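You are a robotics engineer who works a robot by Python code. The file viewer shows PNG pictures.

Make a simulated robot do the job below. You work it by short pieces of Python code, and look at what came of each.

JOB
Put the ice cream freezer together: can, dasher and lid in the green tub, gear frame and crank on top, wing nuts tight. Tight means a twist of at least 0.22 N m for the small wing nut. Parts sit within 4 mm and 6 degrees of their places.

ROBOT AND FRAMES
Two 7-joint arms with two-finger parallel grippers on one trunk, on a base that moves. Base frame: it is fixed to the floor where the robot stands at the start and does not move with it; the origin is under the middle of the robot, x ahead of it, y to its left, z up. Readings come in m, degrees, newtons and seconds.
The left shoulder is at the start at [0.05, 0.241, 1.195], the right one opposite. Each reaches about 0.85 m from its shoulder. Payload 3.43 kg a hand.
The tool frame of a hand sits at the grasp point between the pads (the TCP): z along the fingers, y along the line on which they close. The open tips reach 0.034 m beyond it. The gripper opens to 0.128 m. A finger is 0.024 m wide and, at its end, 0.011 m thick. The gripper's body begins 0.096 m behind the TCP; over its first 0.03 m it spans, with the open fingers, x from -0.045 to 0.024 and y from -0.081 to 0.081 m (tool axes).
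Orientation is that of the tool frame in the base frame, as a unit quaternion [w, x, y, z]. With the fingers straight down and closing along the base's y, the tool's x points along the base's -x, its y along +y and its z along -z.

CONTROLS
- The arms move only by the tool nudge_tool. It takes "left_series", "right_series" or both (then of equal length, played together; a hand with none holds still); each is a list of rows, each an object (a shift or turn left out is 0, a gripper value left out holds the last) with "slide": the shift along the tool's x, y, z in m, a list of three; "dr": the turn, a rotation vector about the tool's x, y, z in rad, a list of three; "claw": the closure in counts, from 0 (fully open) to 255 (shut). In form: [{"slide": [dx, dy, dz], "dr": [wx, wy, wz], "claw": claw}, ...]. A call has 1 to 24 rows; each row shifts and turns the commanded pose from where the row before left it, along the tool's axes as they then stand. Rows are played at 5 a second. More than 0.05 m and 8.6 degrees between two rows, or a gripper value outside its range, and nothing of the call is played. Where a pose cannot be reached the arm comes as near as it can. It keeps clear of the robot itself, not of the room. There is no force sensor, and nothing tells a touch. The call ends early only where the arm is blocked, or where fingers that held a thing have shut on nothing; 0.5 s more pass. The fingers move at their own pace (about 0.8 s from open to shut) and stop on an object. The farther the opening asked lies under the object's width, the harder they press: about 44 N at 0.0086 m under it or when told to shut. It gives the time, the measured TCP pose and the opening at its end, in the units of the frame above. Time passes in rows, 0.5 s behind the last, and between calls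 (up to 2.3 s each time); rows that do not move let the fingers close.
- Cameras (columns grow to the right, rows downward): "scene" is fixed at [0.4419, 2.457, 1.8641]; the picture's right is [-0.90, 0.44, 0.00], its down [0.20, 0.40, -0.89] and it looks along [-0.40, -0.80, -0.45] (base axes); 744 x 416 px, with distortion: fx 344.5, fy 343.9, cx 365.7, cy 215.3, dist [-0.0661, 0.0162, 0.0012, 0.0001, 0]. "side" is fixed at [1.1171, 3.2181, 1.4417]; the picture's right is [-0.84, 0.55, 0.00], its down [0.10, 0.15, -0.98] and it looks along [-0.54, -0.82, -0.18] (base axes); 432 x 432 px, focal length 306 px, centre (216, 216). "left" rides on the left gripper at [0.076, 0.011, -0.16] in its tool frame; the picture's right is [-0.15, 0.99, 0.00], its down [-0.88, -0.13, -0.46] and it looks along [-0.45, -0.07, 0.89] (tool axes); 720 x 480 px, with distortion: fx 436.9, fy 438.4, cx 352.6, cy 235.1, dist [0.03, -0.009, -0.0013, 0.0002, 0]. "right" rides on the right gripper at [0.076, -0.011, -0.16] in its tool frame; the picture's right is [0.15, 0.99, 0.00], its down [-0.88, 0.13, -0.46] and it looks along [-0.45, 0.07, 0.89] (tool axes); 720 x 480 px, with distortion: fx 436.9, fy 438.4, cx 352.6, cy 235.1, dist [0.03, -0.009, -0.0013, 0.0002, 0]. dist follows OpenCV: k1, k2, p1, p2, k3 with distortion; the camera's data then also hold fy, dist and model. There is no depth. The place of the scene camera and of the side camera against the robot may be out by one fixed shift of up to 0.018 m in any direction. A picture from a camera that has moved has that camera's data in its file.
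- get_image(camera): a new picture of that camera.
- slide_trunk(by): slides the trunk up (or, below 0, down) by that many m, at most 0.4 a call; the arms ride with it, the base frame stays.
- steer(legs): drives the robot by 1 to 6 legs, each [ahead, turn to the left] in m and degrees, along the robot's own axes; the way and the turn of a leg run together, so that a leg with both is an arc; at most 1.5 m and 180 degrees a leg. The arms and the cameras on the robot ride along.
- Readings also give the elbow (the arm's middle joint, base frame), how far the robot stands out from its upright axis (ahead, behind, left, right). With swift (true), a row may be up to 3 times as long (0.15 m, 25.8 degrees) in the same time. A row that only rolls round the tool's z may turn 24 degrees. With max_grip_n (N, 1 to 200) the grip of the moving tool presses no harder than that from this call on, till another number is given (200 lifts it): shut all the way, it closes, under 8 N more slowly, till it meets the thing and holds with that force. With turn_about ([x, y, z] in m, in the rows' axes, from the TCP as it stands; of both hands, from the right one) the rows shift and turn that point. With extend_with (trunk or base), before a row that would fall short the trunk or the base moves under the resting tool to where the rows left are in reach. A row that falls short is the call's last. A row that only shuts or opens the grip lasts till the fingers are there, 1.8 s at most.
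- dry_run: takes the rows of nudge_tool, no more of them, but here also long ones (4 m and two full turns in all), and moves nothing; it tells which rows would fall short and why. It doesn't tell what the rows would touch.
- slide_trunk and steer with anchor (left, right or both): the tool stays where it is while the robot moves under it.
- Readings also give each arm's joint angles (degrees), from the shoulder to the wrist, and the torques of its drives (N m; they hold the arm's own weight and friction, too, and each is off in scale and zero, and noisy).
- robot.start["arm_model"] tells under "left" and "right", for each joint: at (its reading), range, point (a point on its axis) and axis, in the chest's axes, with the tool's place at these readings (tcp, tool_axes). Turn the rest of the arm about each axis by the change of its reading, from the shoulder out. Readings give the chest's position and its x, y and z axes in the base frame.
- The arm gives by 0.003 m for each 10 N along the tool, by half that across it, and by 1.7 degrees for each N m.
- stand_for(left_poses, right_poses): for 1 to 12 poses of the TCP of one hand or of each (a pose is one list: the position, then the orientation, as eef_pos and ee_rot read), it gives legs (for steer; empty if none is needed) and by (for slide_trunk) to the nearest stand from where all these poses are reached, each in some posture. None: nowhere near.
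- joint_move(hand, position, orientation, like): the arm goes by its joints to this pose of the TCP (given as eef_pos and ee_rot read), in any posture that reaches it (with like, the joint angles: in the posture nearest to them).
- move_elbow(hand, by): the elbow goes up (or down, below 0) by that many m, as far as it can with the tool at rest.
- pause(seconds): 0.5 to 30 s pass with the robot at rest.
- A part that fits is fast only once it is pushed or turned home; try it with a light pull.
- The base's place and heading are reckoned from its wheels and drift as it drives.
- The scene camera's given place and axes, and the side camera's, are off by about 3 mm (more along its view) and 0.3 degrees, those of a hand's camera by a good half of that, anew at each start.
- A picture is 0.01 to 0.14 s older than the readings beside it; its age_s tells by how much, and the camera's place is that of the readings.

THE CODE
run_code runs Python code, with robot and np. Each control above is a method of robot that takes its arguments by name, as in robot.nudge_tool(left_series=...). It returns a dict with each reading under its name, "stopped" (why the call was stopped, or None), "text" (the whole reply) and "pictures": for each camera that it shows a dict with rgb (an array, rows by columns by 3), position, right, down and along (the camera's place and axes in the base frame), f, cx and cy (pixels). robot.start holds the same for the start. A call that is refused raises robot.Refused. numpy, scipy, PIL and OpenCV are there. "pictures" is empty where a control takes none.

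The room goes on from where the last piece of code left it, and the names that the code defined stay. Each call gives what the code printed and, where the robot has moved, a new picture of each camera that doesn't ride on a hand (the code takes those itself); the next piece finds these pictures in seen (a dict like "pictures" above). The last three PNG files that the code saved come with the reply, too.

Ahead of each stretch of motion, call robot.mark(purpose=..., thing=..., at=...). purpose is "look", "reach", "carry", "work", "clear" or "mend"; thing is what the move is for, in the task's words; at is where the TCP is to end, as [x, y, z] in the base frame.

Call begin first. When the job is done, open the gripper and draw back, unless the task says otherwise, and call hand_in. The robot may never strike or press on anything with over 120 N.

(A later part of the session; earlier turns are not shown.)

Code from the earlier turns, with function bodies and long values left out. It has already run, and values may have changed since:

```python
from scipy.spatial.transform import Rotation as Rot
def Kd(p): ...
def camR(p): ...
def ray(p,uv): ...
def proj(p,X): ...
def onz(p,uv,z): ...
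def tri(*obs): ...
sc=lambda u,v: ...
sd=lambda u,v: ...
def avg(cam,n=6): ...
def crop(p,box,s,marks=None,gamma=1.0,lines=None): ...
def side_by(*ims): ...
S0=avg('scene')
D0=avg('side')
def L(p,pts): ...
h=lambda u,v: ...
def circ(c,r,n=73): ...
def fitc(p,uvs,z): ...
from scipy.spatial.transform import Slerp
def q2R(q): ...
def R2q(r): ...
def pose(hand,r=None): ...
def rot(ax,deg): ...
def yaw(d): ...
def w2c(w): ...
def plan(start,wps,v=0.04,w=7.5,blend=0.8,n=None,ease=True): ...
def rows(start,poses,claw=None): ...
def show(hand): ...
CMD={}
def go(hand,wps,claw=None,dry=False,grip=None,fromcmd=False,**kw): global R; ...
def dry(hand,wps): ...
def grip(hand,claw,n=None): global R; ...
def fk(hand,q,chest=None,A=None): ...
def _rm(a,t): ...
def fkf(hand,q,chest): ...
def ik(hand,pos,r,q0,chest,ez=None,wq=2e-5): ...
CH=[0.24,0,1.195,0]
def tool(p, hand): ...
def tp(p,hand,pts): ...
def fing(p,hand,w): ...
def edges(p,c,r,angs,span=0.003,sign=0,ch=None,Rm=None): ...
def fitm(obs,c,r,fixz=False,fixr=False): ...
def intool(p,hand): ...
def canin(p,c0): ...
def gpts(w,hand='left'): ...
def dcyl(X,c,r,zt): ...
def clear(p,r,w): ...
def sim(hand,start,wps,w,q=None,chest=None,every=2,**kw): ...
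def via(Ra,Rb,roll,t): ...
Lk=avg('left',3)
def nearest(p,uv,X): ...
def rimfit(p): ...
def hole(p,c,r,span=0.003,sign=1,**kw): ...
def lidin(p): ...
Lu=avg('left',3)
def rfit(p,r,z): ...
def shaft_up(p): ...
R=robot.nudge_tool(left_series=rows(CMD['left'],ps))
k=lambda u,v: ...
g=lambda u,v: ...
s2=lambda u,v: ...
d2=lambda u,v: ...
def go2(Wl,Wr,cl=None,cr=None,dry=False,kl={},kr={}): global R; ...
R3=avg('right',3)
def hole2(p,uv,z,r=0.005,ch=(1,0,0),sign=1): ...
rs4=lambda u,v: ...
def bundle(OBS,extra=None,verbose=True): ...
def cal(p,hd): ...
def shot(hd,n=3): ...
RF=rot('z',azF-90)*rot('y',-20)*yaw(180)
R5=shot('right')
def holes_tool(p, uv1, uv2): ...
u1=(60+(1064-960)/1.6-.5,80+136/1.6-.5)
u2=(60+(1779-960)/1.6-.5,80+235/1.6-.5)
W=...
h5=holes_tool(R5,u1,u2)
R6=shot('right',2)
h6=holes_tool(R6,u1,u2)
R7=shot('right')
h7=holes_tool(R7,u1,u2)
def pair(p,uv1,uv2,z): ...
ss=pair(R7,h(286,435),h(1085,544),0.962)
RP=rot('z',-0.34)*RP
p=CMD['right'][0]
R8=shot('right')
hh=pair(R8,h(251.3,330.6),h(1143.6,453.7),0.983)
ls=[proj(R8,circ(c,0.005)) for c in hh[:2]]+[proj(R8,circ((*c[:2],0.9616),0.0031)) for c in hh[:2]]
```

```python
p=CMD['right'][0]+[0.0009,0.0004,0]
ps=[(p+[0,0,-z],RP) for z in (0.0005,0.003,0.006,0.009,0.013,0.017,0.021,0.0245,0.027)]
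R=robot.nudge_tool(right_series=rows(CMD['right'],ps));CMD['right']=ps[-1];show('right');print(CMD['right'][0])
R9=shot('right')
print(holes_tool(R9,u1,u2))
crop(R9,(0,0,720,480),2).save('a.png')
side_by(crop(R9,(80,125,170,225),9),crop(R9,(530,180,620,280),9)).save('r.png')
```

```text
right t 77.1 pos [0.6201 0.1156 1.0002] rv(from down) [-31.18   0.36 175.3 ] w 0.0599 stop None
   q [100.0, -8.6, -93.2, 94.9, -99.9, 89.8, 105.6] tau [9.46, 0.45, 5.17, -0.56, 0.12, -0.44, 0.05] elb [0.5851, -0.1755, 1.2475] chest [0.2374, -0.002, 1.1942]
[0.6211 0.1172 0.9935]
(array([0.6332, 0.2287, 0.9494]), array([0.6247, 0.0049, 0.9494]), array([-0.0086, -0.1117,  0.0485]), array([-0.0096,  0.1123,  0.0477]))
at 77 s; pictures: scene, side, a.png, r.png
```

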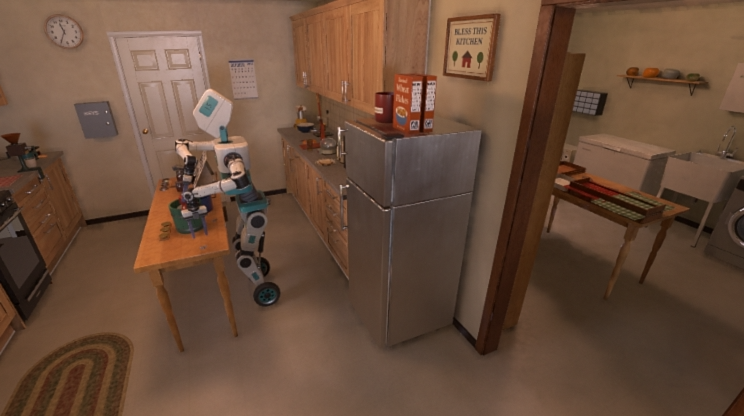

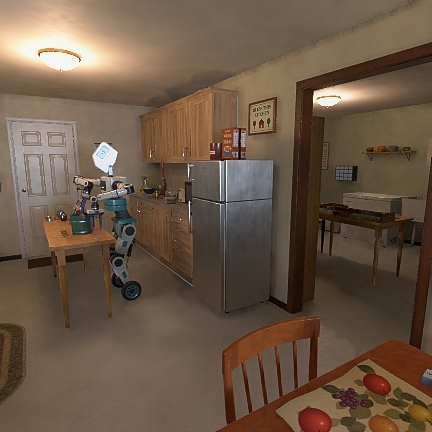

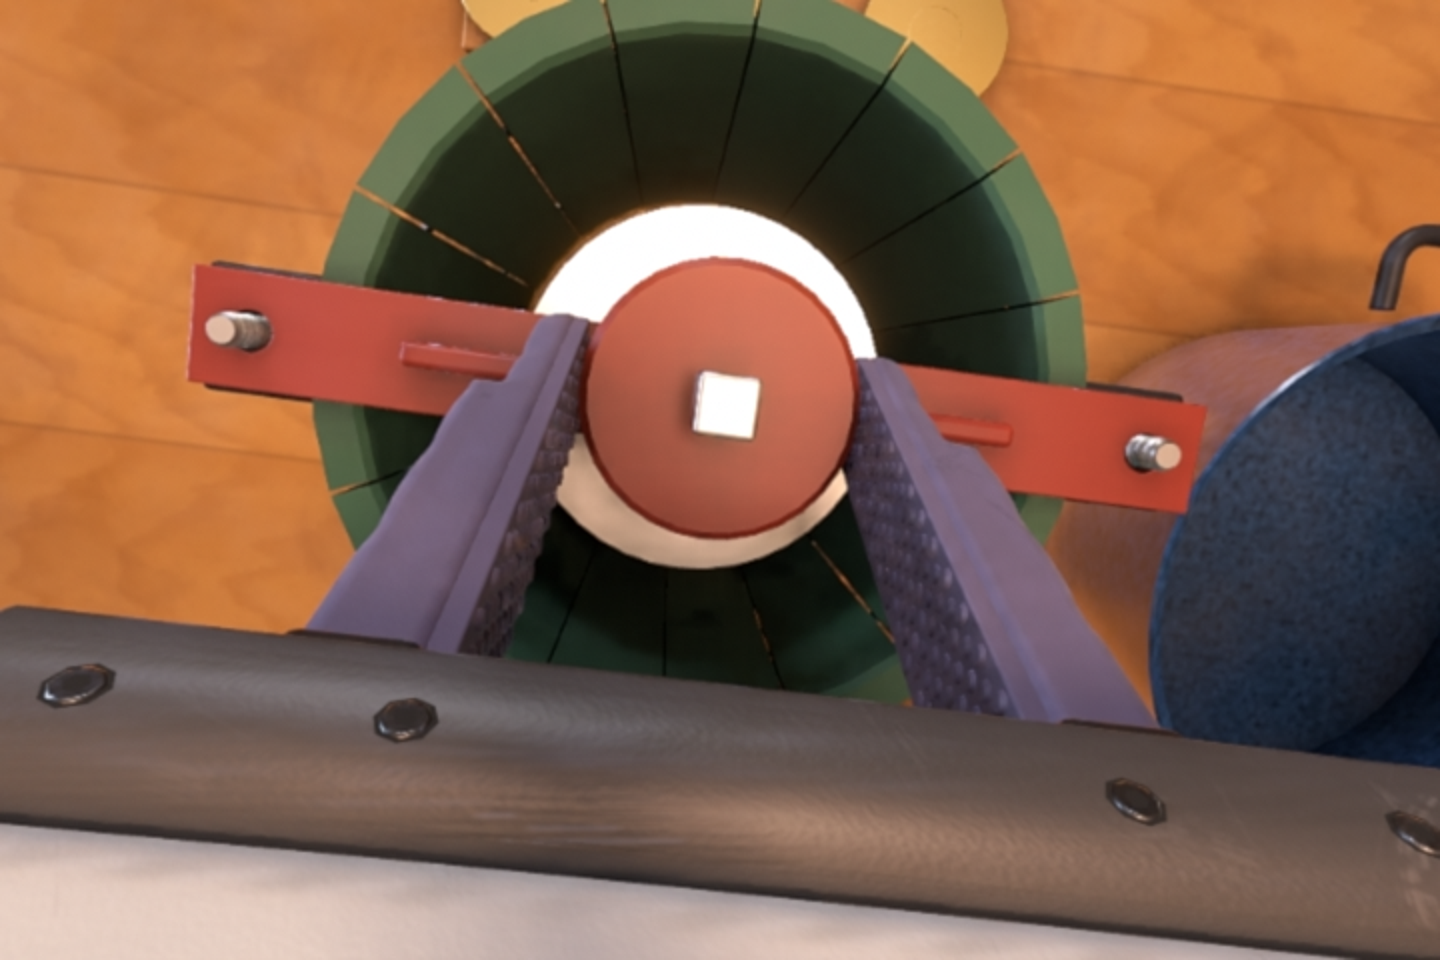

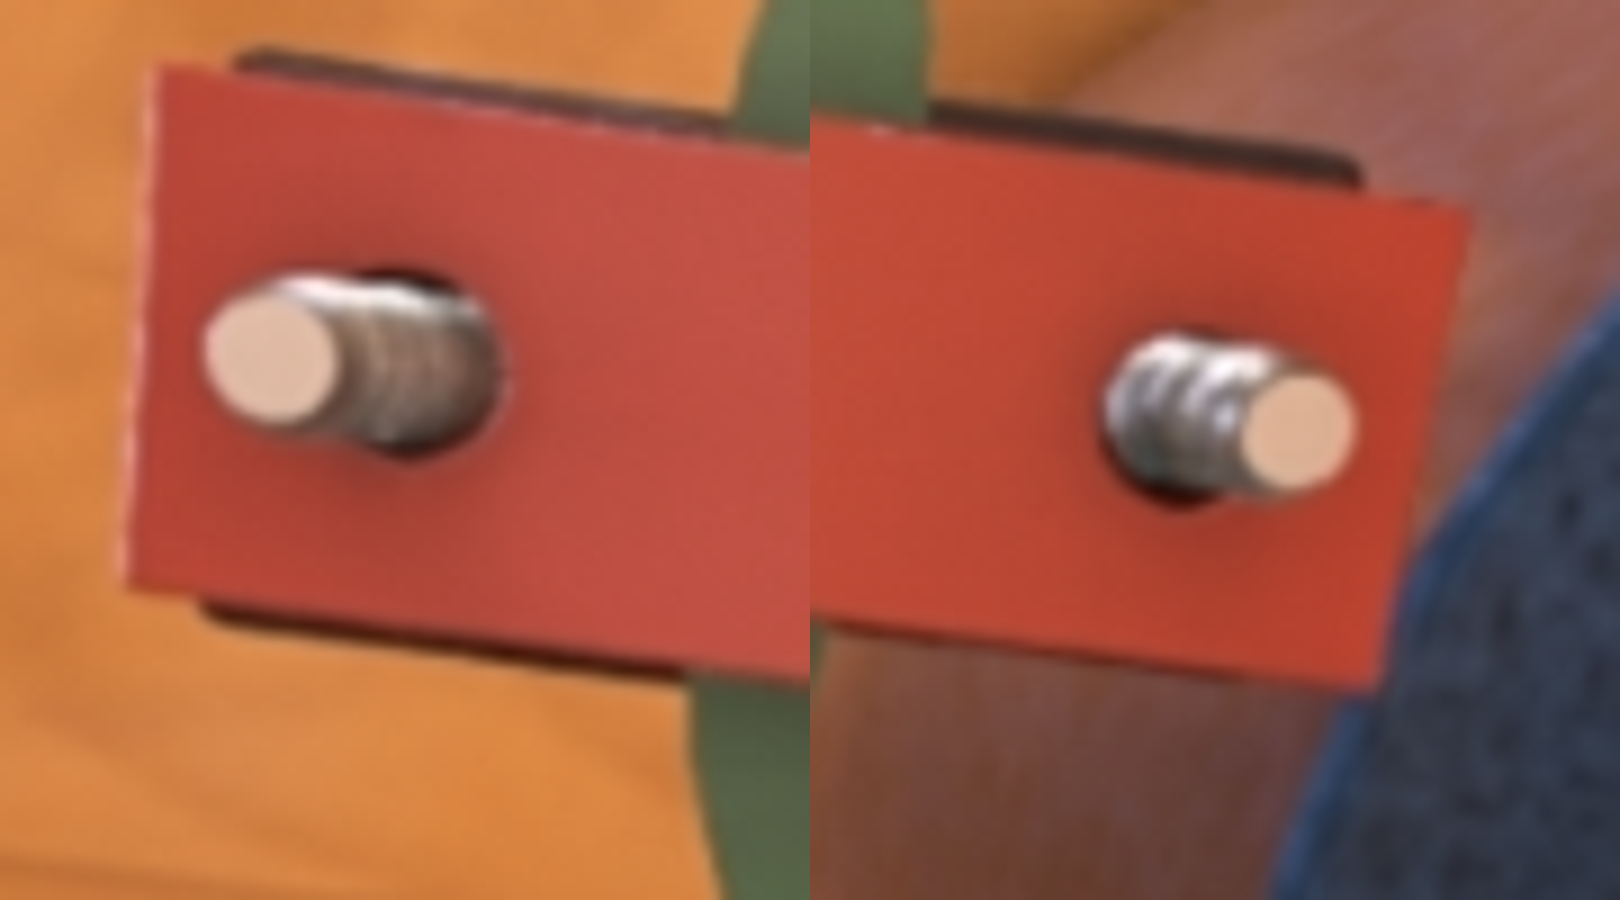

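```python
hh=pair(R9,h(251.3,330.6),h(1143.6,453.7),0.95);ss=pair(R9,(80+271/9-.5,125+358/9-.5),(530+(1298-810)/9-.5,180+432/9-.5),0.962);print(hh,'\n',ss,'\nout',ss[0][2]-hh[0][2])
# bar thickness from the far rim of hole 1 in R7
h7=pair(R7,h(251.3,330.6),h(1143.6,453.7),0.98)
for t in (0.005,0.006,0.007,0.008):
    uv=proj(R7,circ(h7[0]-[0,0,t],0.005));print(t,(uv[:,0].min()+.5-95)*9,'seen 240')
# block top from its corners
b1,b2=(80+238/9-.5,125+45/9-.5),(530+(1365-810)/9-.5,180+160/9-.5)
b1a,b2a=(95+296/9-.5,125+70/9-.5),(520+(1263-810)/9-.5,180+130/9-.5)
for z in (0.940,0.942,0.944):print(z,np.linalg.norm(onz(R9,b1,z)-onz(R9,b2,z)))
print('stud height',onz(Lu,h(1306,427),0.9622))
c=onz(Lu,h(1306,427),0.9622);c2=onz(Lu,h(142,547),0.9622)
ls=[proj(Lu,circ(cc_-[0,0,d],0.004)) for cc_ in (c,c2) for d in (0.018,0.02,0.022)]
side_by(crop(Lu,(590,160,680,240),9,lines=ls,gamma=.7),crop(Lu,(45,220,135,300),9,lines=ls,gamma=.7)).save('l.png')
```

```text
(array([0.6335, 0.2287, 0.9496]), array([0.6257, 0.0048, 0.9496]), array([0.6296, 0.1167, 0.9496]), np.float64(87.99960931796997)) 
 (array([0.6332, 0.2297, 0.9622]), array([0.6264, 0.0058, 0.9622]), array([0.6298, 0.1178, 0.9622]), np.float64(88.25330982689869)) 
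out 0.012600887143187522
0.005 223.6501389217061 seen 240
0.006 232.45872400357604 seen 240
0.007 241.18591071761318 seen 240
0.008 249.8308357299444 seen 240
0.94 0.25157348398093543
0.942 0.24937460296680966
0.944 0.2471757219526839
stud height [0.6324 0.2279 0.9622]
at 77 s; pictures: l.png
```

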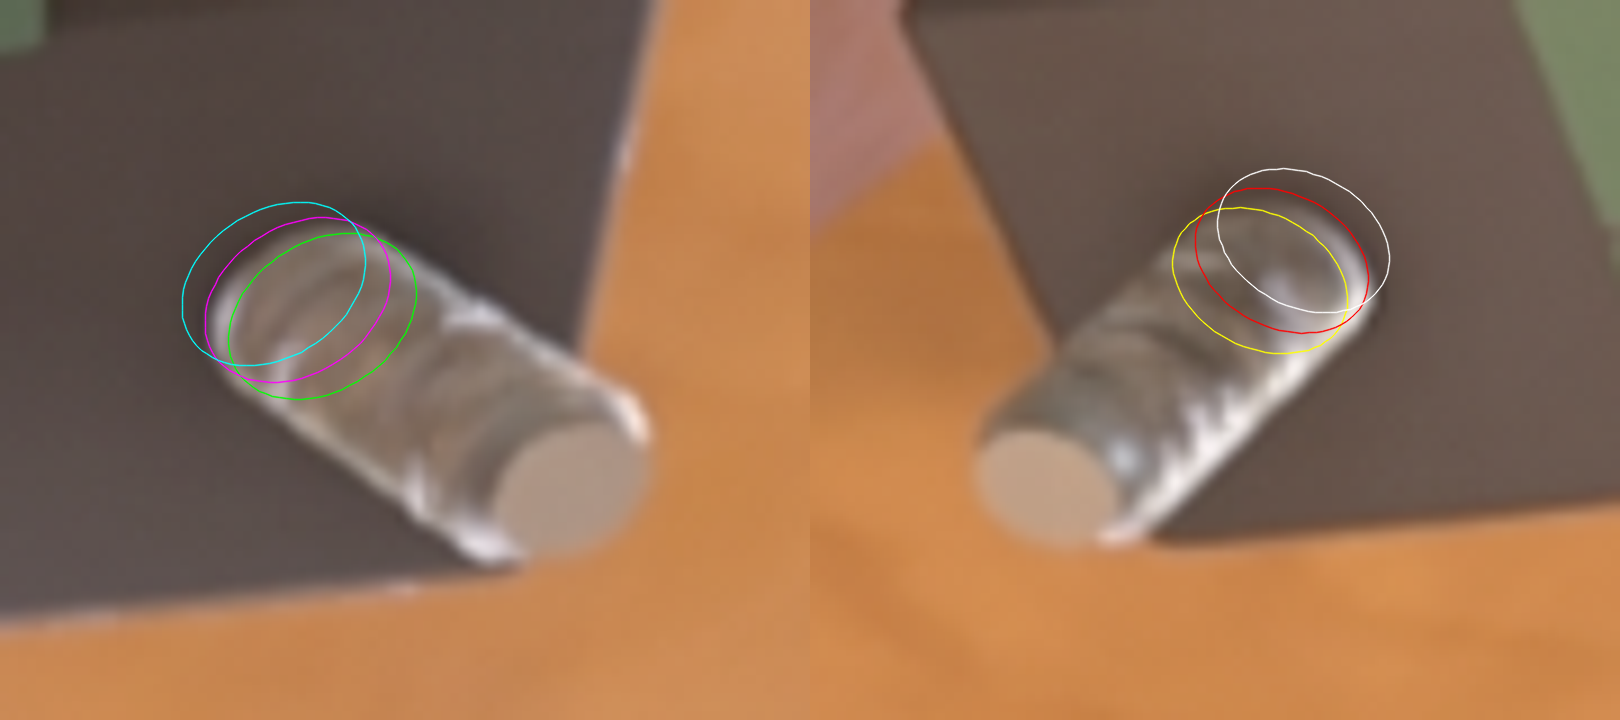

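```python
print('card top near',tri((S0,sc(608,195)),(D0,sd(1548,172))))
print('card top far',tri((S0,sc(600,118)),(D0,sd(1492,148))))
for z in (0.84,0.86,0.88):print('jar top',z,onz(Lk,k(1410,-5),z),onz(S0,s2(555,360),z))
RC=rot('z',-28)*rot('y',-24)*yaw(180)
HUB=np.array([0.69,-0.752,0.775])
PC=HUB-0.15*RC.apply([0,0,1])+[0.02,-0.02,0];print(PC)
p=CMD['right'][0];sl=Slerp([0,1],Rot.concatenate([RP,RC]))
W=[(p+[0,0,0.075],RP),((0.68,-0.25,1.07),sl(0.3)),((0.68,-0.62,1.02),sl(0.85)),(PC+[0.005,0.01,0.06],RC),(PC,RC)]
s,q=sim('right',CMD['right'],W,0.08,every=3,v=0.048)
s,q=sim('right',s,[(HUB-0.022*RC.apply([0,0,1]),RC)],0.06,q,every=3)
print(fkf('right',q,CH)[2])
```

```text
card top near (array([ 0.4162, -0.6833,  1.0181]), [array([-0.8, -0.6]), array([0.5, 0.4])])
card top far (array([ 0.4025, -1.1345,  1.0054]), [array([-0.7, -0.5]), array([0.5, 0.4])])
jar top 0.84 [ 0.6979 -0.6391  0.84  ] [ 0.6634 -0.6564  0.84  ]
jar top 0.86 [ 0.6967 -0.5968  0.86  ] [ 0.6591 -0.5956  0.86  ]
jar top 0.88 [ 0.6954 -0.5545  0.88  ] [ 0.6548 -0.5348  0.88  ]
[ 0.6561 -0.7434  0.912 ]
0 [0.621 0.117 1.017] [102.  -8. -91.  95. -98.  91. 105.] 0.0 elb [ 0.59 -0.18  1.26] clr [0.05  0.055 0.161 0.221]
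3 [0.634 0.036 1.069] [105.   7. -86. 106. -93.  96. 103.] 0.0 elb [ 0.59 -0.26  1.28] clr [0.089 0.068 0.156 0.273]
6 [ 0.656 -0.103  1.069] [105.  33. -86. 121. -94.  96.  95.] 0.0 elb [ 0.55 -0.39  1.26] clr [0.113 0.094 0.143 0.273]
9 [ 0.678 -0.243  1.069] [104.  58. -86. 125. -96.  94.  75.] 0.0 elb [ 0.46 -0.49  1.24] clr [0.231 0.215 0.146 0.273]
12 [ 0.68  -0.382  1.052] [102.  80. -87. 121. -99.  89.  56.] 0.0 elb [ 0.36 -0.54  1.21] clr [0.349 0.327 0.165 0.256]
15 [ 0.68  -0.522  1.033] [ 100.   91.  -89.  107. -101.   82.   36.] 0.0 elb [ 0.3  -0.55  1.2 ] clr [0.462 0.443 0.251 0.237]
18 [ 0.674 -0.658  1.004] [ 97.  93. -92.  84. -98.  72.  17.] 0.0 elb [ 0.3  -0.55  1.19] clr [0.581 0.564 0.332 0.208]
21 [ 0.657 -0.741  0.928] [  90.   89. -100.   64.  -87.   57.    3.] 0.0 elb [ 0.31 -0.55  1.19] clr [0.645 0.629 0.369 0.132]
22 [ 0.656 -0.743  0.912] [  88.   89. -102.   63.  -85.   54.    2.] 0.0 elb [ 0.32 -0.55  1.19] clr [0.646 0.63  0.367 0.116]
0 [ 0.66  -0.744  0.895] [  86.   87. -103.   61.  -82.   51.    1.] 0.0 elb [ 0.33 -0.55  1.19] clr [0.644 0.629 0.364 0.099]
3 [ 0.679 -0.747  0.807] [  70.   75. -105.   45.  -64.   39.   -9.] 0.0 elb [ 0.38 -0.53  1.16] clr [0.644 0.63  0.352 0.011]
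4 [ 0.682 -0.748  0.795] [  67.   72. -104.   42.  -61.   38.  -11.] 0.0 elb [ 0.39 -0.53  1.15] clr [ 0.644  0.63   0.352 -0.001]
[[ 0.29   -0.1768  1.195 ]
 [ 0.29   -0.2412  1.195 ]
 [ 0.316  -0.3298  1.184 ]
 [ 0.3916 -0.5308  1.1467]
 [ 0.4523 -0.5974  1.108 ]
 [ 0.5973 -0.7027  1.0107]
 [ 0.6171 -0.7132  0.9604]]
at 77 s; pictures: none, as the robot has not moved
```

```python
p=CMD['right'][0]+[0,0,0.005]
robot.mark(purpose='clear',thing='gear frame',at=(p+[0,0,0.07]).tolist())
go('right',[(p,RP)],claw=w2c(0.085),fromcmd=True,n=2,ease=False)
RA=shot('right')
PC=np.array([0.695,-0.745,0.915])
W=[(p+[0.003,-0.002,0.075],RP),((0.73,-0.25,1.07),sl(0.3)),((0.72,-0.62,1.02),sl(0.85)),(PC+[0.005,0.015,0.06],RC),(PC,RC)]
go('right',W,v=0.048,blend=0.9,fromcmd=True,dry=True)
for pp,rr in plan(CMD['right'],W,v=0.048,blend=0.9)[:4]:print(pp)
side_by(crop(RA,(60,100,660,300),3)).save('a.png')
```

```text
right t 78.0 pos [0.621  0.1155 0.9975] rv(from down) [-31.18   0.36 175.3 ] w 0.0849 stop None
   q [100.0, -8.5, -93.2, 95.2, -100.0, 89.7, 105.7] tau [12.61, 1.55, 6.7, -0.97, -0.29, 0.2, 0.03] elb [0.5865, -0.1791, 1.2419] chest [0.2376, -0.0018, 1.1939]
   err mm [-0.1 -1.7 -1. ] deg [ 0.11 -0.17  0.08] []
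23 rows every row is in reach
[0.6221 0.1165 1.022 ]
[0.6246 0.1116 1.0581]
[0.6342 0.0802 1.0727]
[0.6473 0.0353 1.0727]
at 78 s; pictures: scene, side, a.png
```

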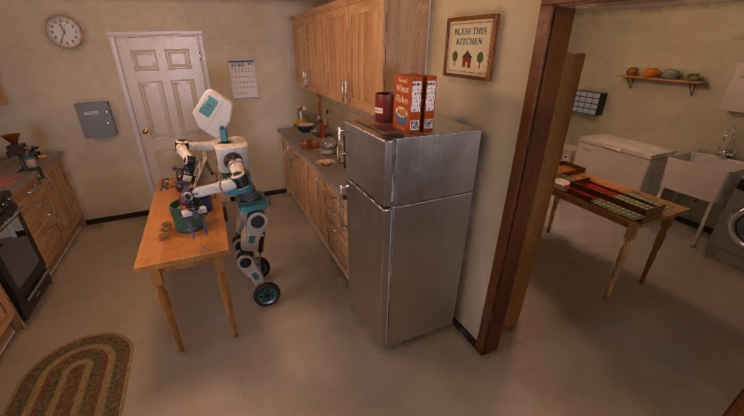

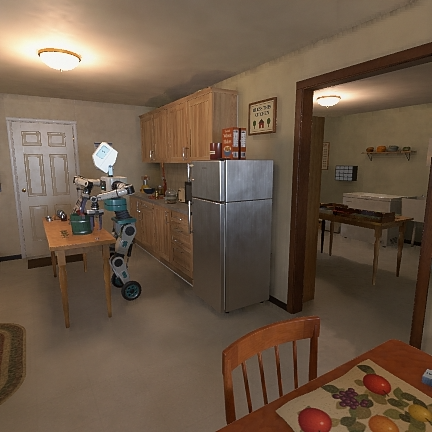

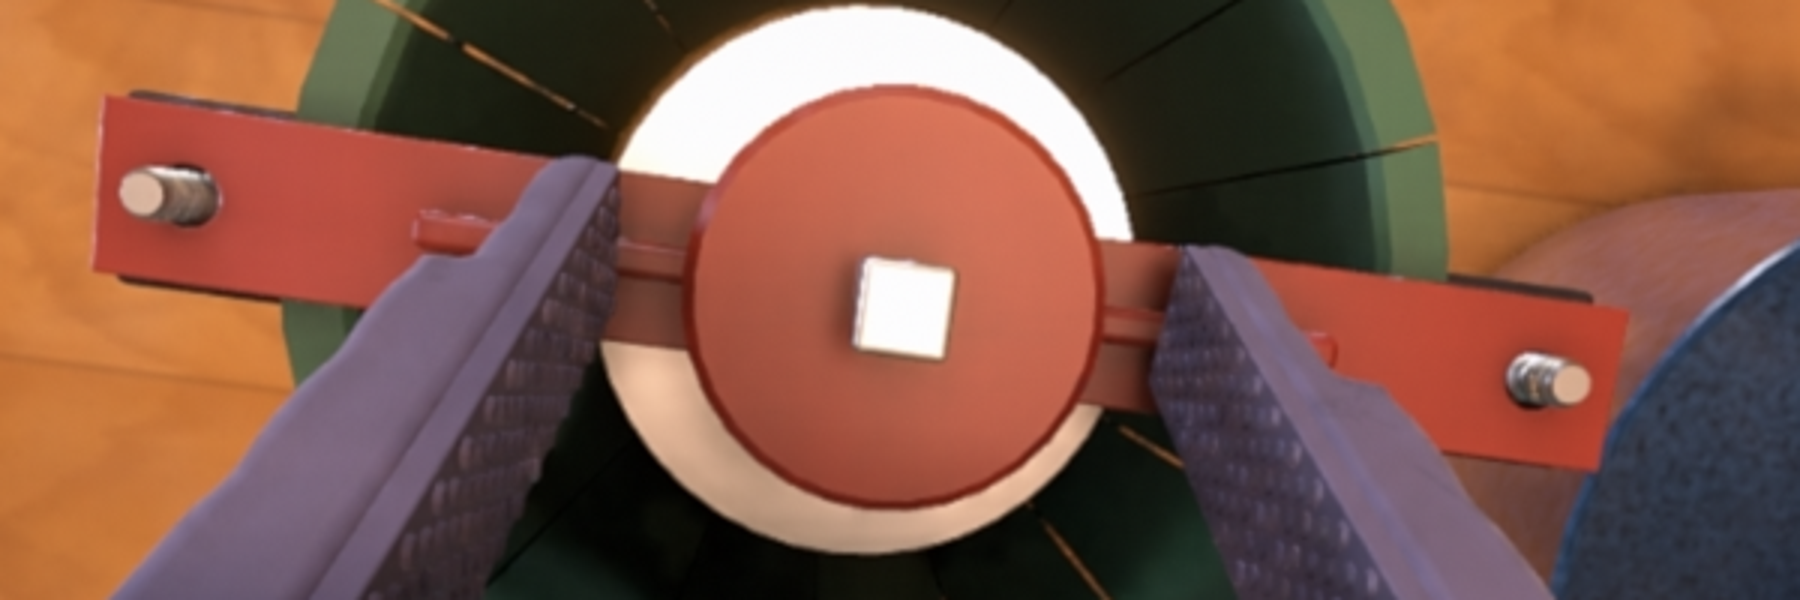

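```python
robot.mark(purpose='reach',thing='crank',at=[0.685,-0.75,0.80])
go('right',W,v=0.048,blend=0.9,fromcmd=True,claw={10:w2c(0.065)})
RB=shot('right')
crop(RB,(0,0,720,480),2,gamma=.8).save('r.png')
```

```text
right t 83.0 pos [ 0.6916 -0.7442  0.914 ] rv(from down) [-31.75   7.86 149.15] w 0.0647 stop None
   q [84.7, 80.6, -97.7, 53.7, -83.2, 55.2, 0.4] tau [8.66, 2.19, 5.47, -0.34, -0.07, -0.49, 0.07] elb [0.3547, -0.5456, 1.1847] chest [0.2375, -0.0018, 1.1942]
   err mm [-3.4  0.8 -1. ] deg [ 0.01 -0.04  0.08] []
at 83 s; pictures: scene, side, r.png
```

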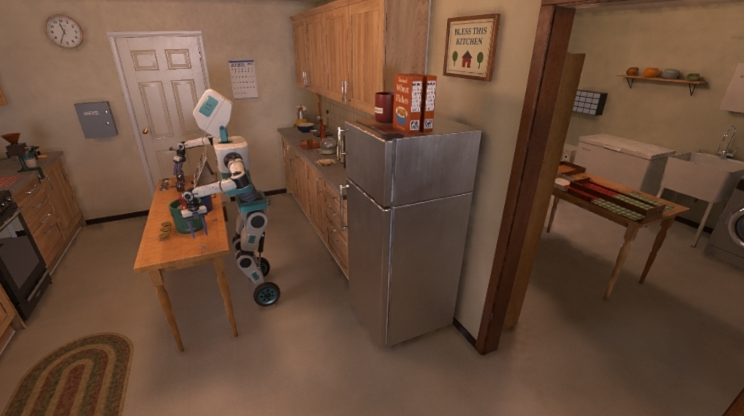

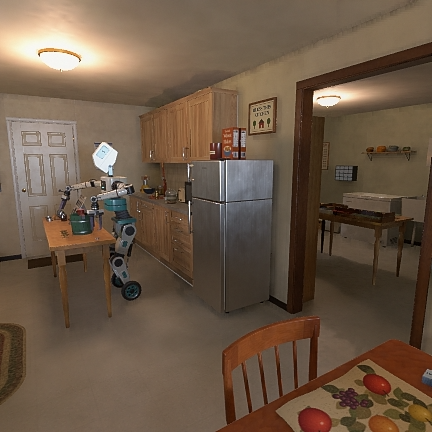

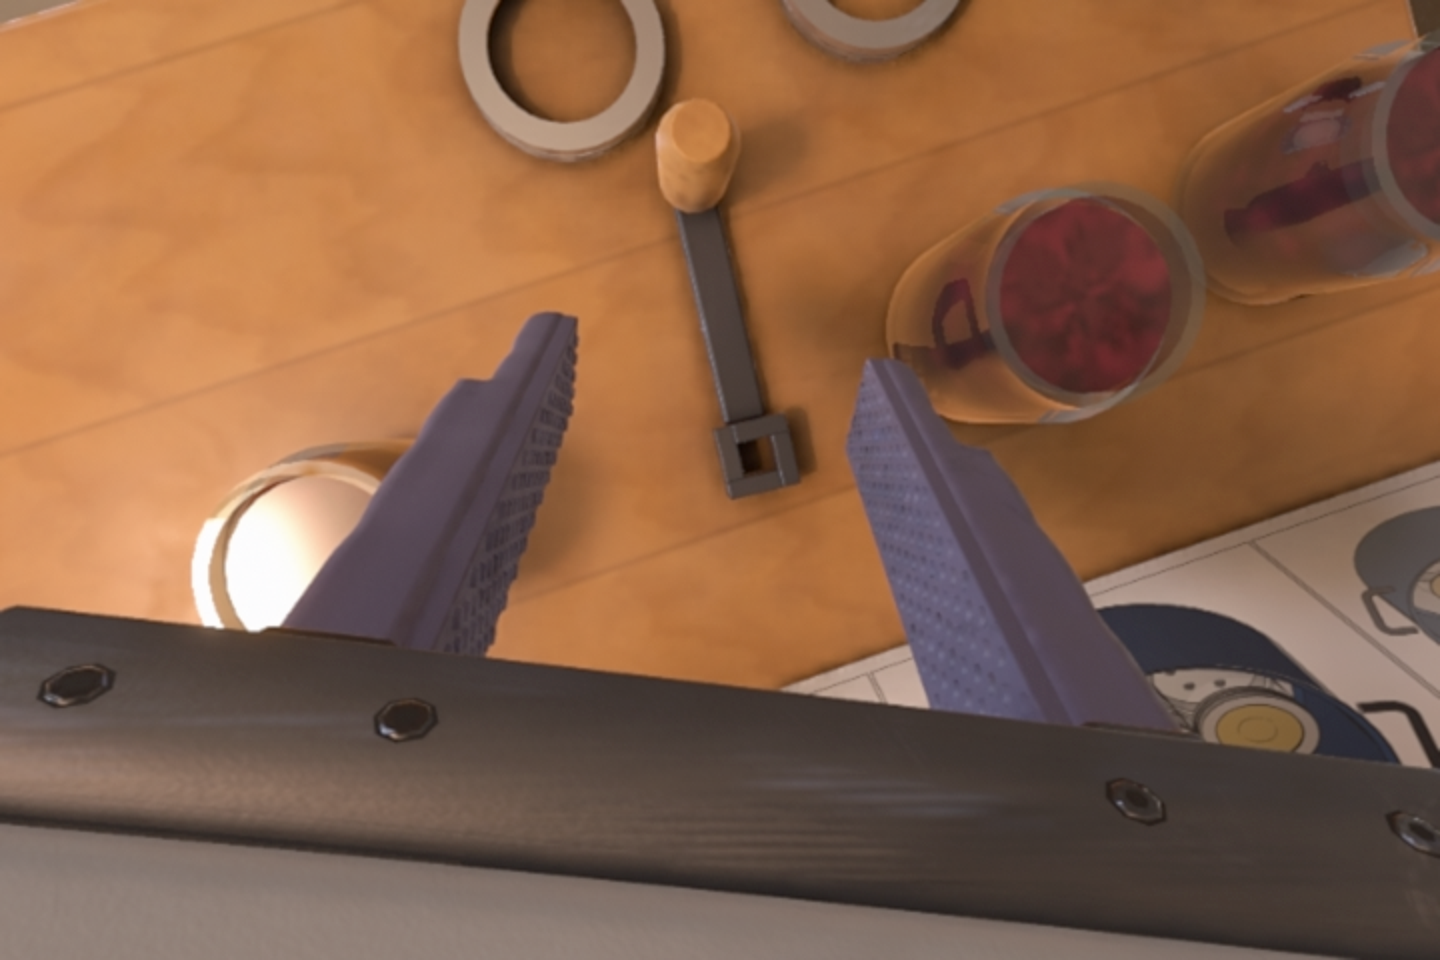

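```python
print('handle top',tri((RB,h(701,128)),(R3,h(1373,669))))
print('jar2 base',fitc(RB,[h(*q) for q in [(886,320),(895,280),(920,252),(895,365),(945,418)]],0.762))
for z in (0.84,0.85,0.86):print(z,fitc(RB,[h(*q) for q in [(986,290),(1090,183),(1206,295),(1090,407),(1020,210),(1170,375)]],z),fitc(RB,[h(*q) for q in [(212,560),(240,495),(310,460),(375,480),(220,620)]],z))
print('card edge',onz(RB,h(783,688),0.76),onz(RB,h(1438,461),0.76))
for z in (0.772,0.776,0.78):
    c=[onz(RB,h(*q),z) for q in [(713,430),(788,414),(801,482),(730,500)]];print(z,np.mean(c,0),[np.linalg.norm(c[i]-c[i-1]).round(4) for i in range(4)])
b=[onz(RB,h(*q),0.767) for q in [(677,212),(724,422),(719,210),(766,414)]]
print([np.degrees(np.arctan2(*(b[i]-b[i+1])[[1,0]])) for i in (0,2)],b)
crop(RB,(340,190,420,265),14,gamma=.6).save('r.png')
```

```text
handle top (array([ 0.7763, -0.7758,  0.8237]), [array([-0.,  0.]), array([ 0., -0.])])
jar2 base (array([ 0.692 , -0.8604,  0.0367]), np.float64(0.0007))
0.84 (array([ 0.6915, -0.8629,  0.0317]), np.float64(0.0007)) (array([ 0.6949, -0.6335,  0.0295]), np.float64(0.0009))
0.85 (array([ 0.692 , -0.8576,  0.0304]), np.float64(0.0007)) (array([ 0.6952, -0.6376,  0.0283]), np.float64(0.0008))
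0.86 (array([ 0.6924, -0.8523,  0.0291]), np.float64(0.0006)) (array([ 0.6955, -0.6417,  0.0271]), np.float64(0.0008))
card edge [ 0.5897 -0.7438  0.76  ] [ 0.5818 -1.0109  0.76  ]
0.772 [ 0.6765 -0.7638  0.772 ] [np.float64(0.0259), np.float64(0.0276), np.float64(0.0249), np.float64(0.0265)]
0.776 [ 0.6769 -0.7635  0.776 ] [np.float64(0.0255), np.float64(0.0273), np.float64(0.0246), np.float64(0.0262)]
0.78 [ 0.6772 -0.7631  0.78  ] [np.float64(0.0252), np.float64(0.0269), np.float64(0.0243), np.float64(0.0259)]
[np.float64(-7.441903898023714), np.float64(-6.8415499096615005)] [array([ 0.768 , -0.7668,  0.767 ]), array([ 0.6923, -0.7569,  0.767 ]), array([ 0.7636, -0.7812,  0.767 ]), array([ 0.6897, -0.7723,  0.767 ])]
at 83 s; pictures: r.png
```

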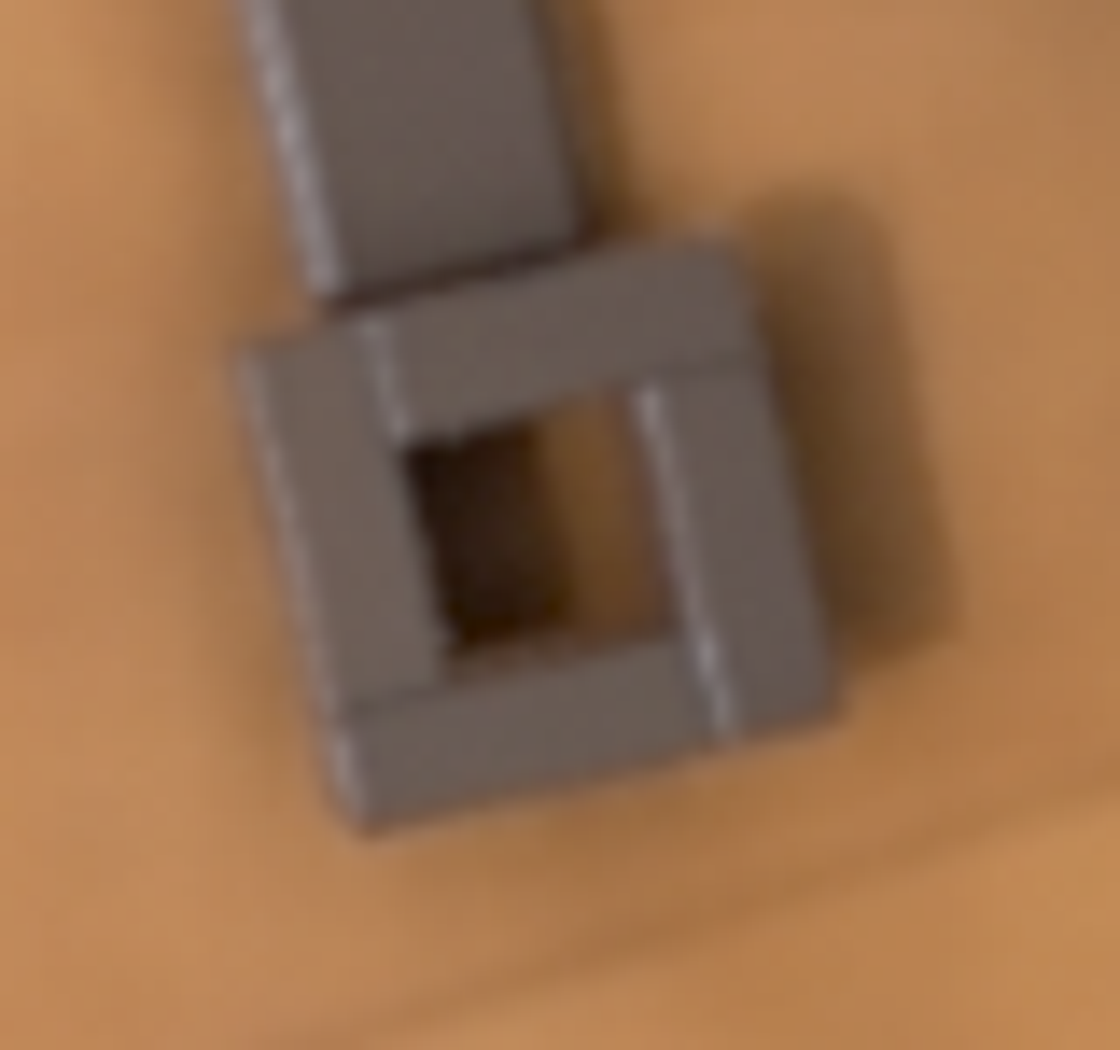

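```python
S2=avg('scene',8);D2=avg('side',8)
known={'spin':(0.8237,-0.5632,0.82),'jar1':(0.695,-0.638,0.847),'jar2':(0.692,-0.86,0.847),'handle':(0.7763,-0.7758,0.8237),'cardfoot':(0.592,-0.616,0.76),'studR':(0.6258,0.0051,0.9622),'studL':(0.6325,0.2293,0.9622)}
K_=np.array(list(known.values()))
pts=fkf('right',np.array(R['right_joint angles']),[0.2375,-0.001,1.194,0.1])[2]
side_by(crop(S0,(150,135,230,215),12,gamma=.8,marks=proj(S0,K_)),crop(D0,(40,180,100,240),16,marks=proj(D0,K_))).save('a.png')
side_by(crop(S2,(150,120,240,210),11,gamma=.8,marks=proj(S0,K_),lines=[proj(S2,pts)]),crop(D2,(40,160,120,240),12,marks=proj(D0,K_),lines=[proj(D2,pts)])).save('b.png')
crop(Lk,(120,0,260,60),12,gamma=.8).save('c.png')
```

```text
at 83 s; pictures: a.png, b.png, c.png
```

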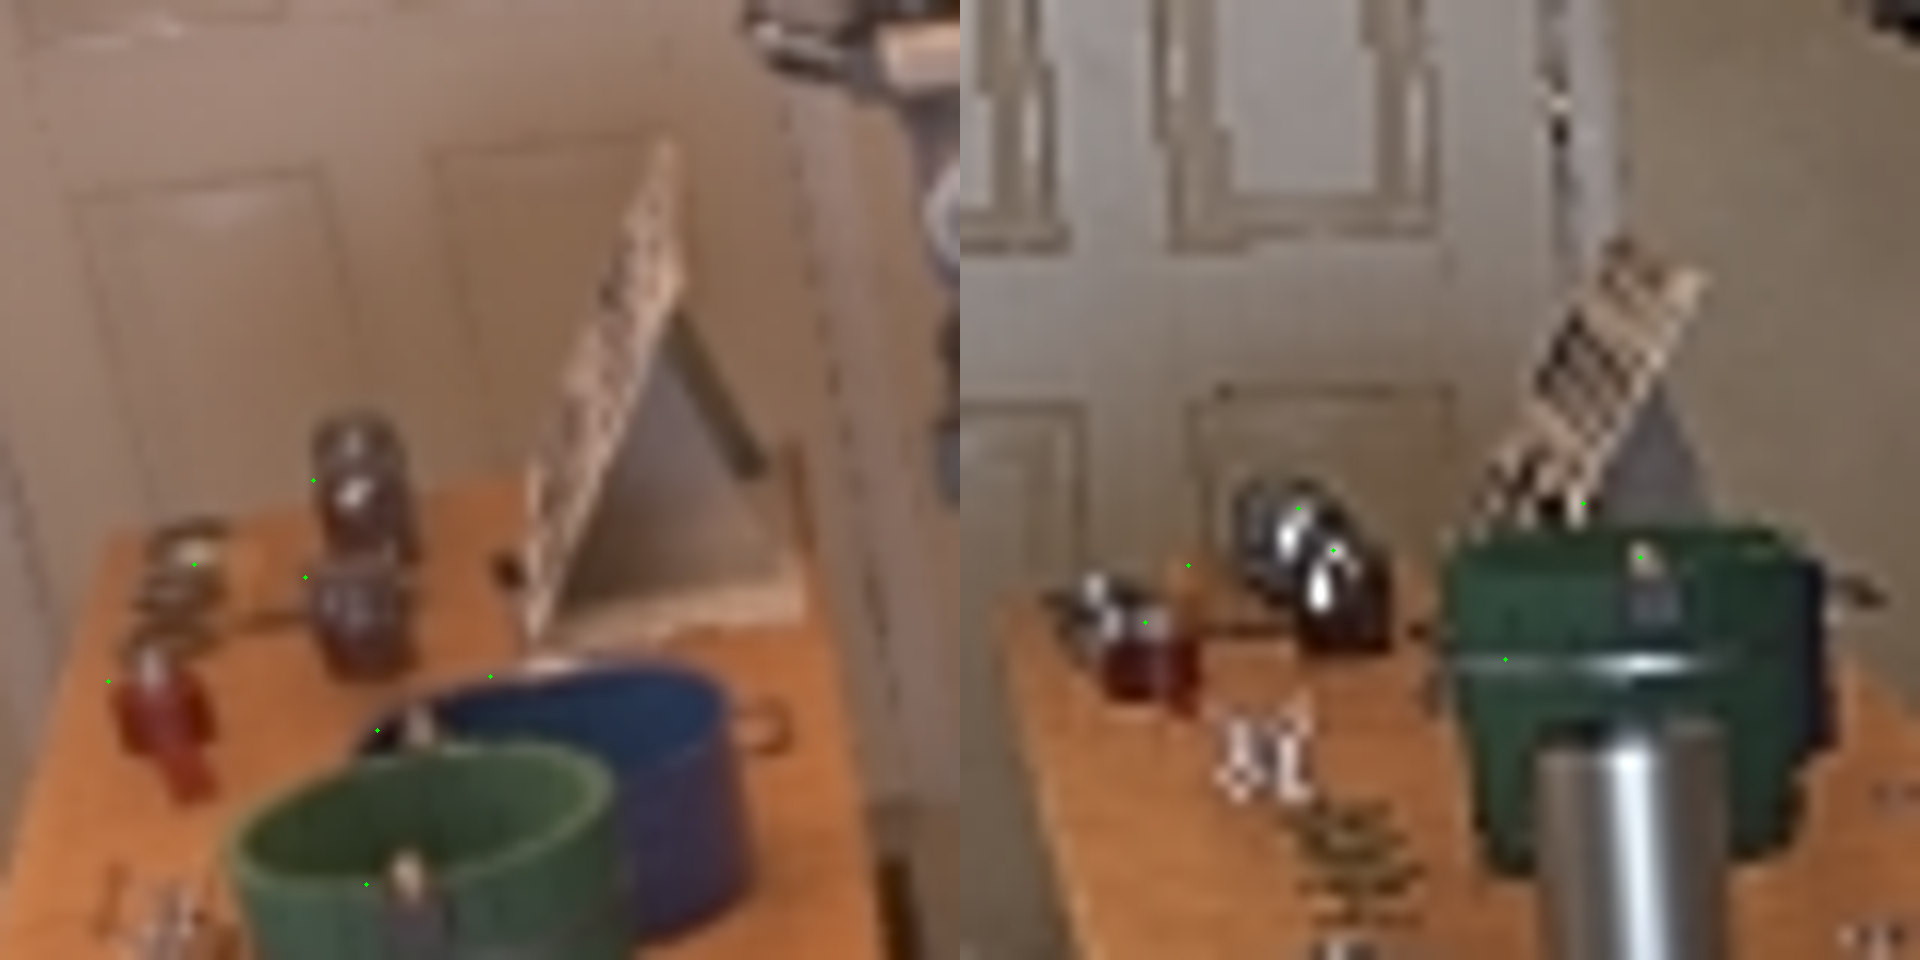

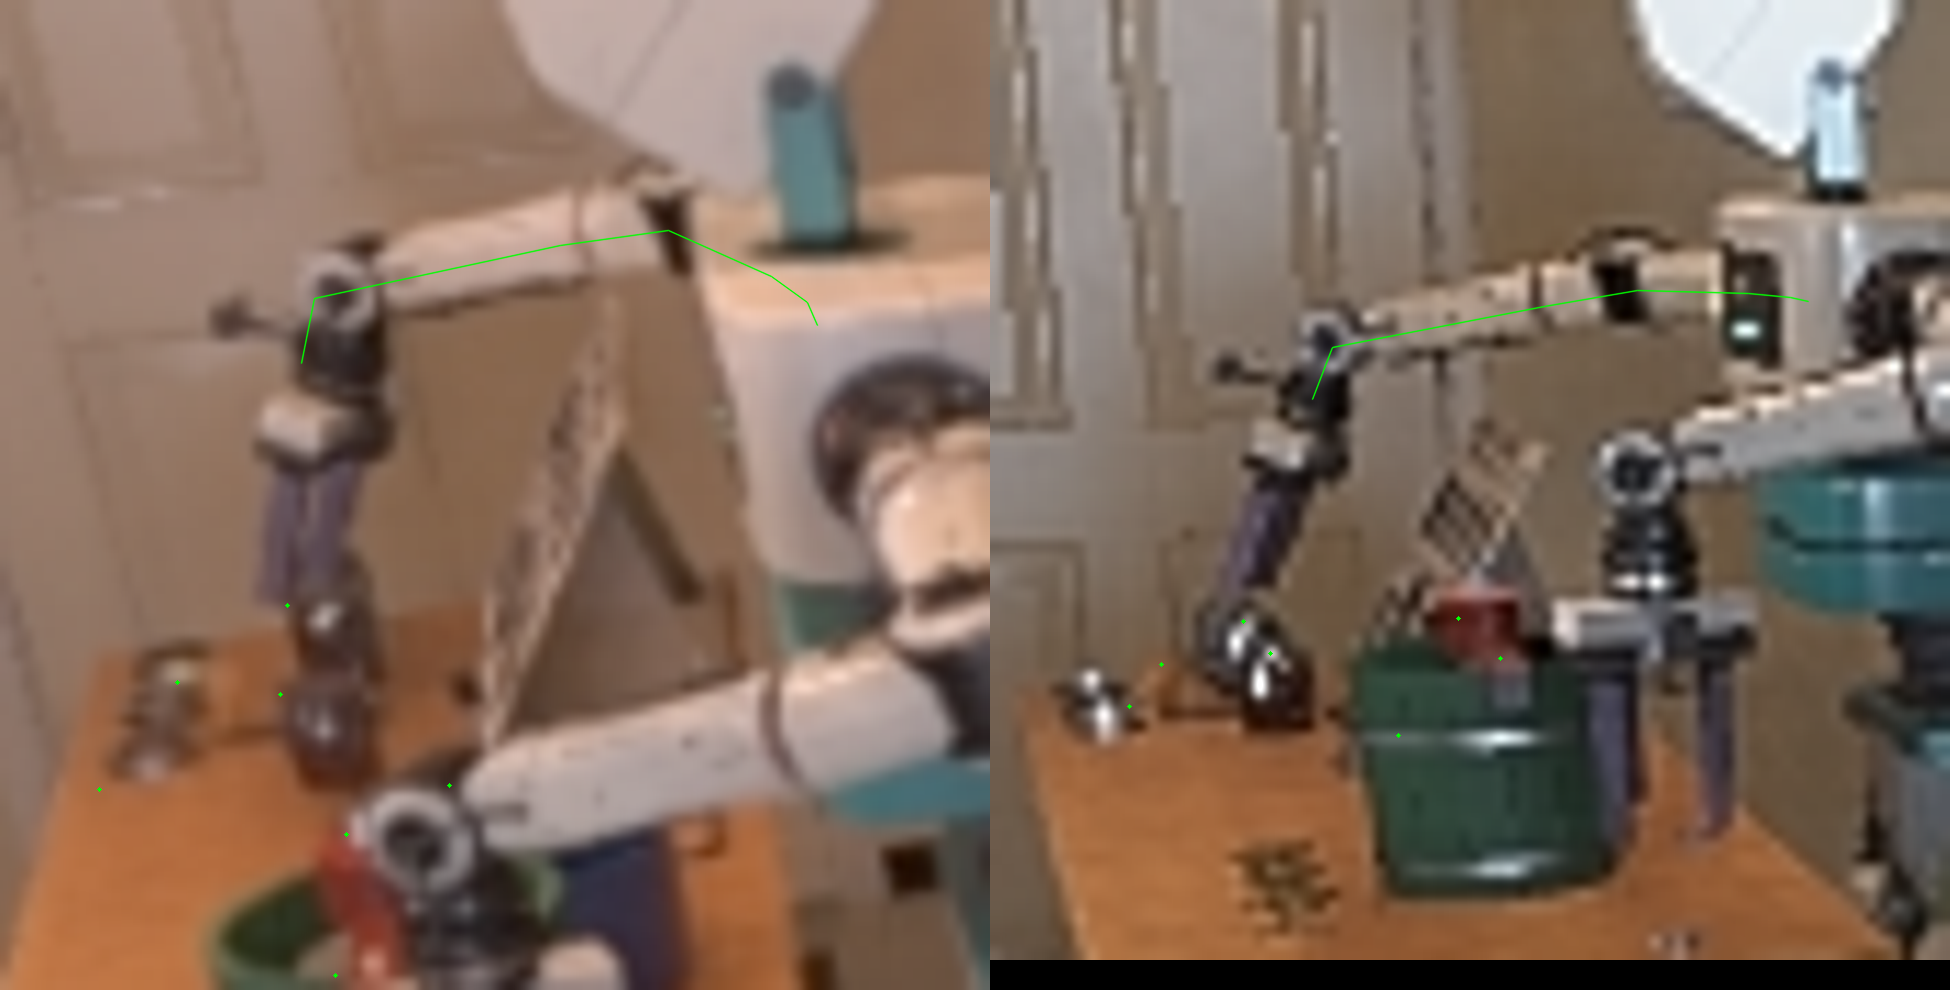

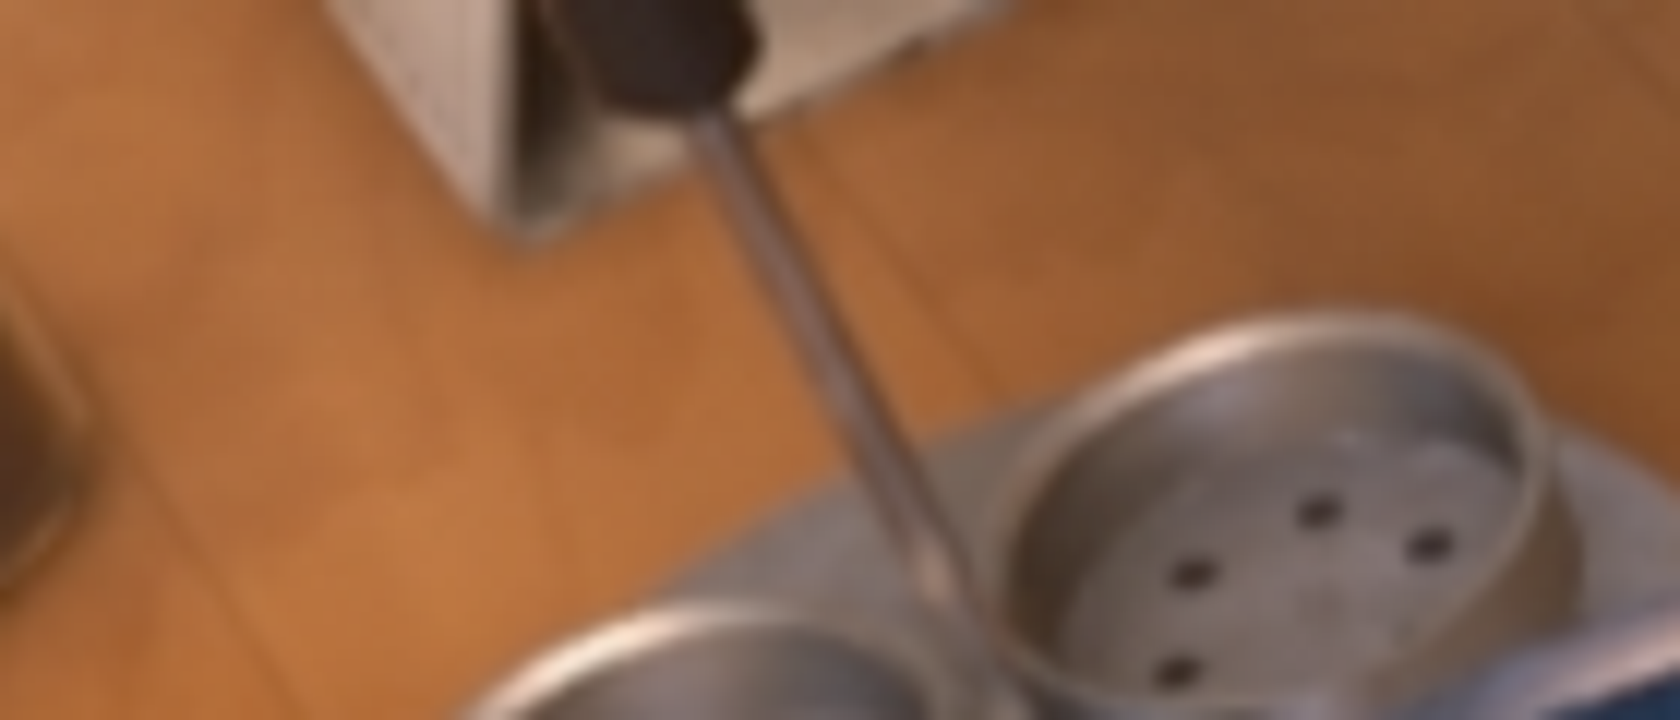

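```python
def ony(p,uv,y):
    o,v=ray(p,uv);return o+v*(y-o[1])/v[1]
c1=ony(S0,(150+(683-43)/12-.5,135+(272+27)/12-.5),-0.616);c2=ony(D0,(40+(1703-960)/16-.5,180+278/16-.5),-0.616);print(c1,c2)
CT=(c1+c2)/2
card=np.array([CT*t+(1-t)*np.array([0.593,-0.616,0.76])+s*np.array([-0.013,-0.44,0]) for t in np.linspace(0,1,30) for s in np.linspace(0,1,45)])
def segd(X,a,b):
    t=np.clip((X-a)@(b-a)/((b-a)@(b-a)),0,1);return np.linalg.norm(X-a-t[:,None]*(b-a),axis=1).min()
HUB=np.array([0.677,-0.7635,0.76])
for t in (20,24,28,32):
  for cz in (1.194,1.16):
    RC2=rot('z',-7.1)*rot('y',-t)*yaw(180)
    tipc=HUB+[0,0,0.002+0.012*np.sin(np.radians(t))];tg=tipc-0.033*RC2.apply([0,0,1])
    q=np.array(R['right_joint angles'])
    for pp,rr in plan(CMD['right'],[(tg+[0,0,0.07],RC2),(tg,RC2)]):q,e,pts=ik('right',pp,rr,q,[0.238,0,cz,0])
    X=tg+RC2.apply(gpts(0.045)[0])
    print(t,cz,q.round(0),round(e,4),'elb',pts[3].round(3),'forearm axis to card',round(segd(card,pts[3],pts[5]),3),'hand to card',np.linalg.norm(X[:,None]-card,axis=2).min().round(3),'jars',[dcyl(X,c,0.037,0.848).min().round(3) for c in ((0.695,-0.638),(0.692,-0.86))])
  dry('right',[(tg+[0,0,0.07],RC2),(tg,RC2)])
```

```text
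[ 0.4422 -0.616   1.0172] [ 0.4377 -0.616   1.0289]
20 1.194 [ 59.  60. -87.   8. -50.  59. -56.] 0.0037 elb [ 0.438 -0.498  1.105] forearm axis to card 0.076 hand to card 0.052 jars [np.float64(0.05), np.float64(0.025)]
20 1.16 [ 65.  67. -91.  20. -55.  59. -50.] 0.0 elb [ 0.415 -0.518  1.1  ] forearm axis to card 0.061 hand to card 0.052 jars [np.float64(0.05), np.float64(0.025)]
right hand would fall short: row 2 (row 2: the arm is stretched; short by 0.018 m and 0.0 degrees; the last pose is in reach with the trunk moved by -0.05 m; with extend_with the robot looks for a place from which the rows are in reach)
24 1.194 [ 57.  66. -90.  18. -44.  53. -56.] 0.0 elb [ 0.41  -0.516  1.115] forearm axis to card 0.061 hand to card 0.043 jars [np.float64(0.051), np.float64(0.025)]
24 1.16 [ 64.  73. -94.  30. -49.  52. -49.] 0.0 elb [ 0.386 -0.532  1.111] forearm axis to card 0.052 hand to card 0.043 jars [np.float64(0.051), np.float64(0.025)]
every row is in reach
28 1.194 [ 55.  71. -92.  28. -37.  46. -57.] 0.0 elb [ 0.386 -0.528  1.126] forearm axis to card 0.051 hand to card 0.034 jars [np.float64(0.052), np.float64(0.025)]
28 1.16 [ 64.  77. -97.  37. -43.  46. -51.] 0.0 elb [ 0.368 -0.538  1.118] forearm axis to card 0.044 hand to card 0.034 jars [np.float64(0.052), np.float64(0.025)]
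every row is in reach
32 1.194 [ 54.  74. -94.  33. -28.  41. -62.] 0.0 elb [ 0.37  -0.534  1.132] forearm axis to card 0.041 hand to card 0.022 jars [np.float64(0.053), np.float64(0.026)]
32 1.16 [  63.   80. -100.   41.  -35.   41.  -56.] 0.0 elb [ 0.354 -0.543  1.123] forearm axis to card 0.034 hand to card 0.022 jars [np.float64(0.053), np.float64(0.026)]
every row is in reach
at 83 s; pictures: scene, side
```

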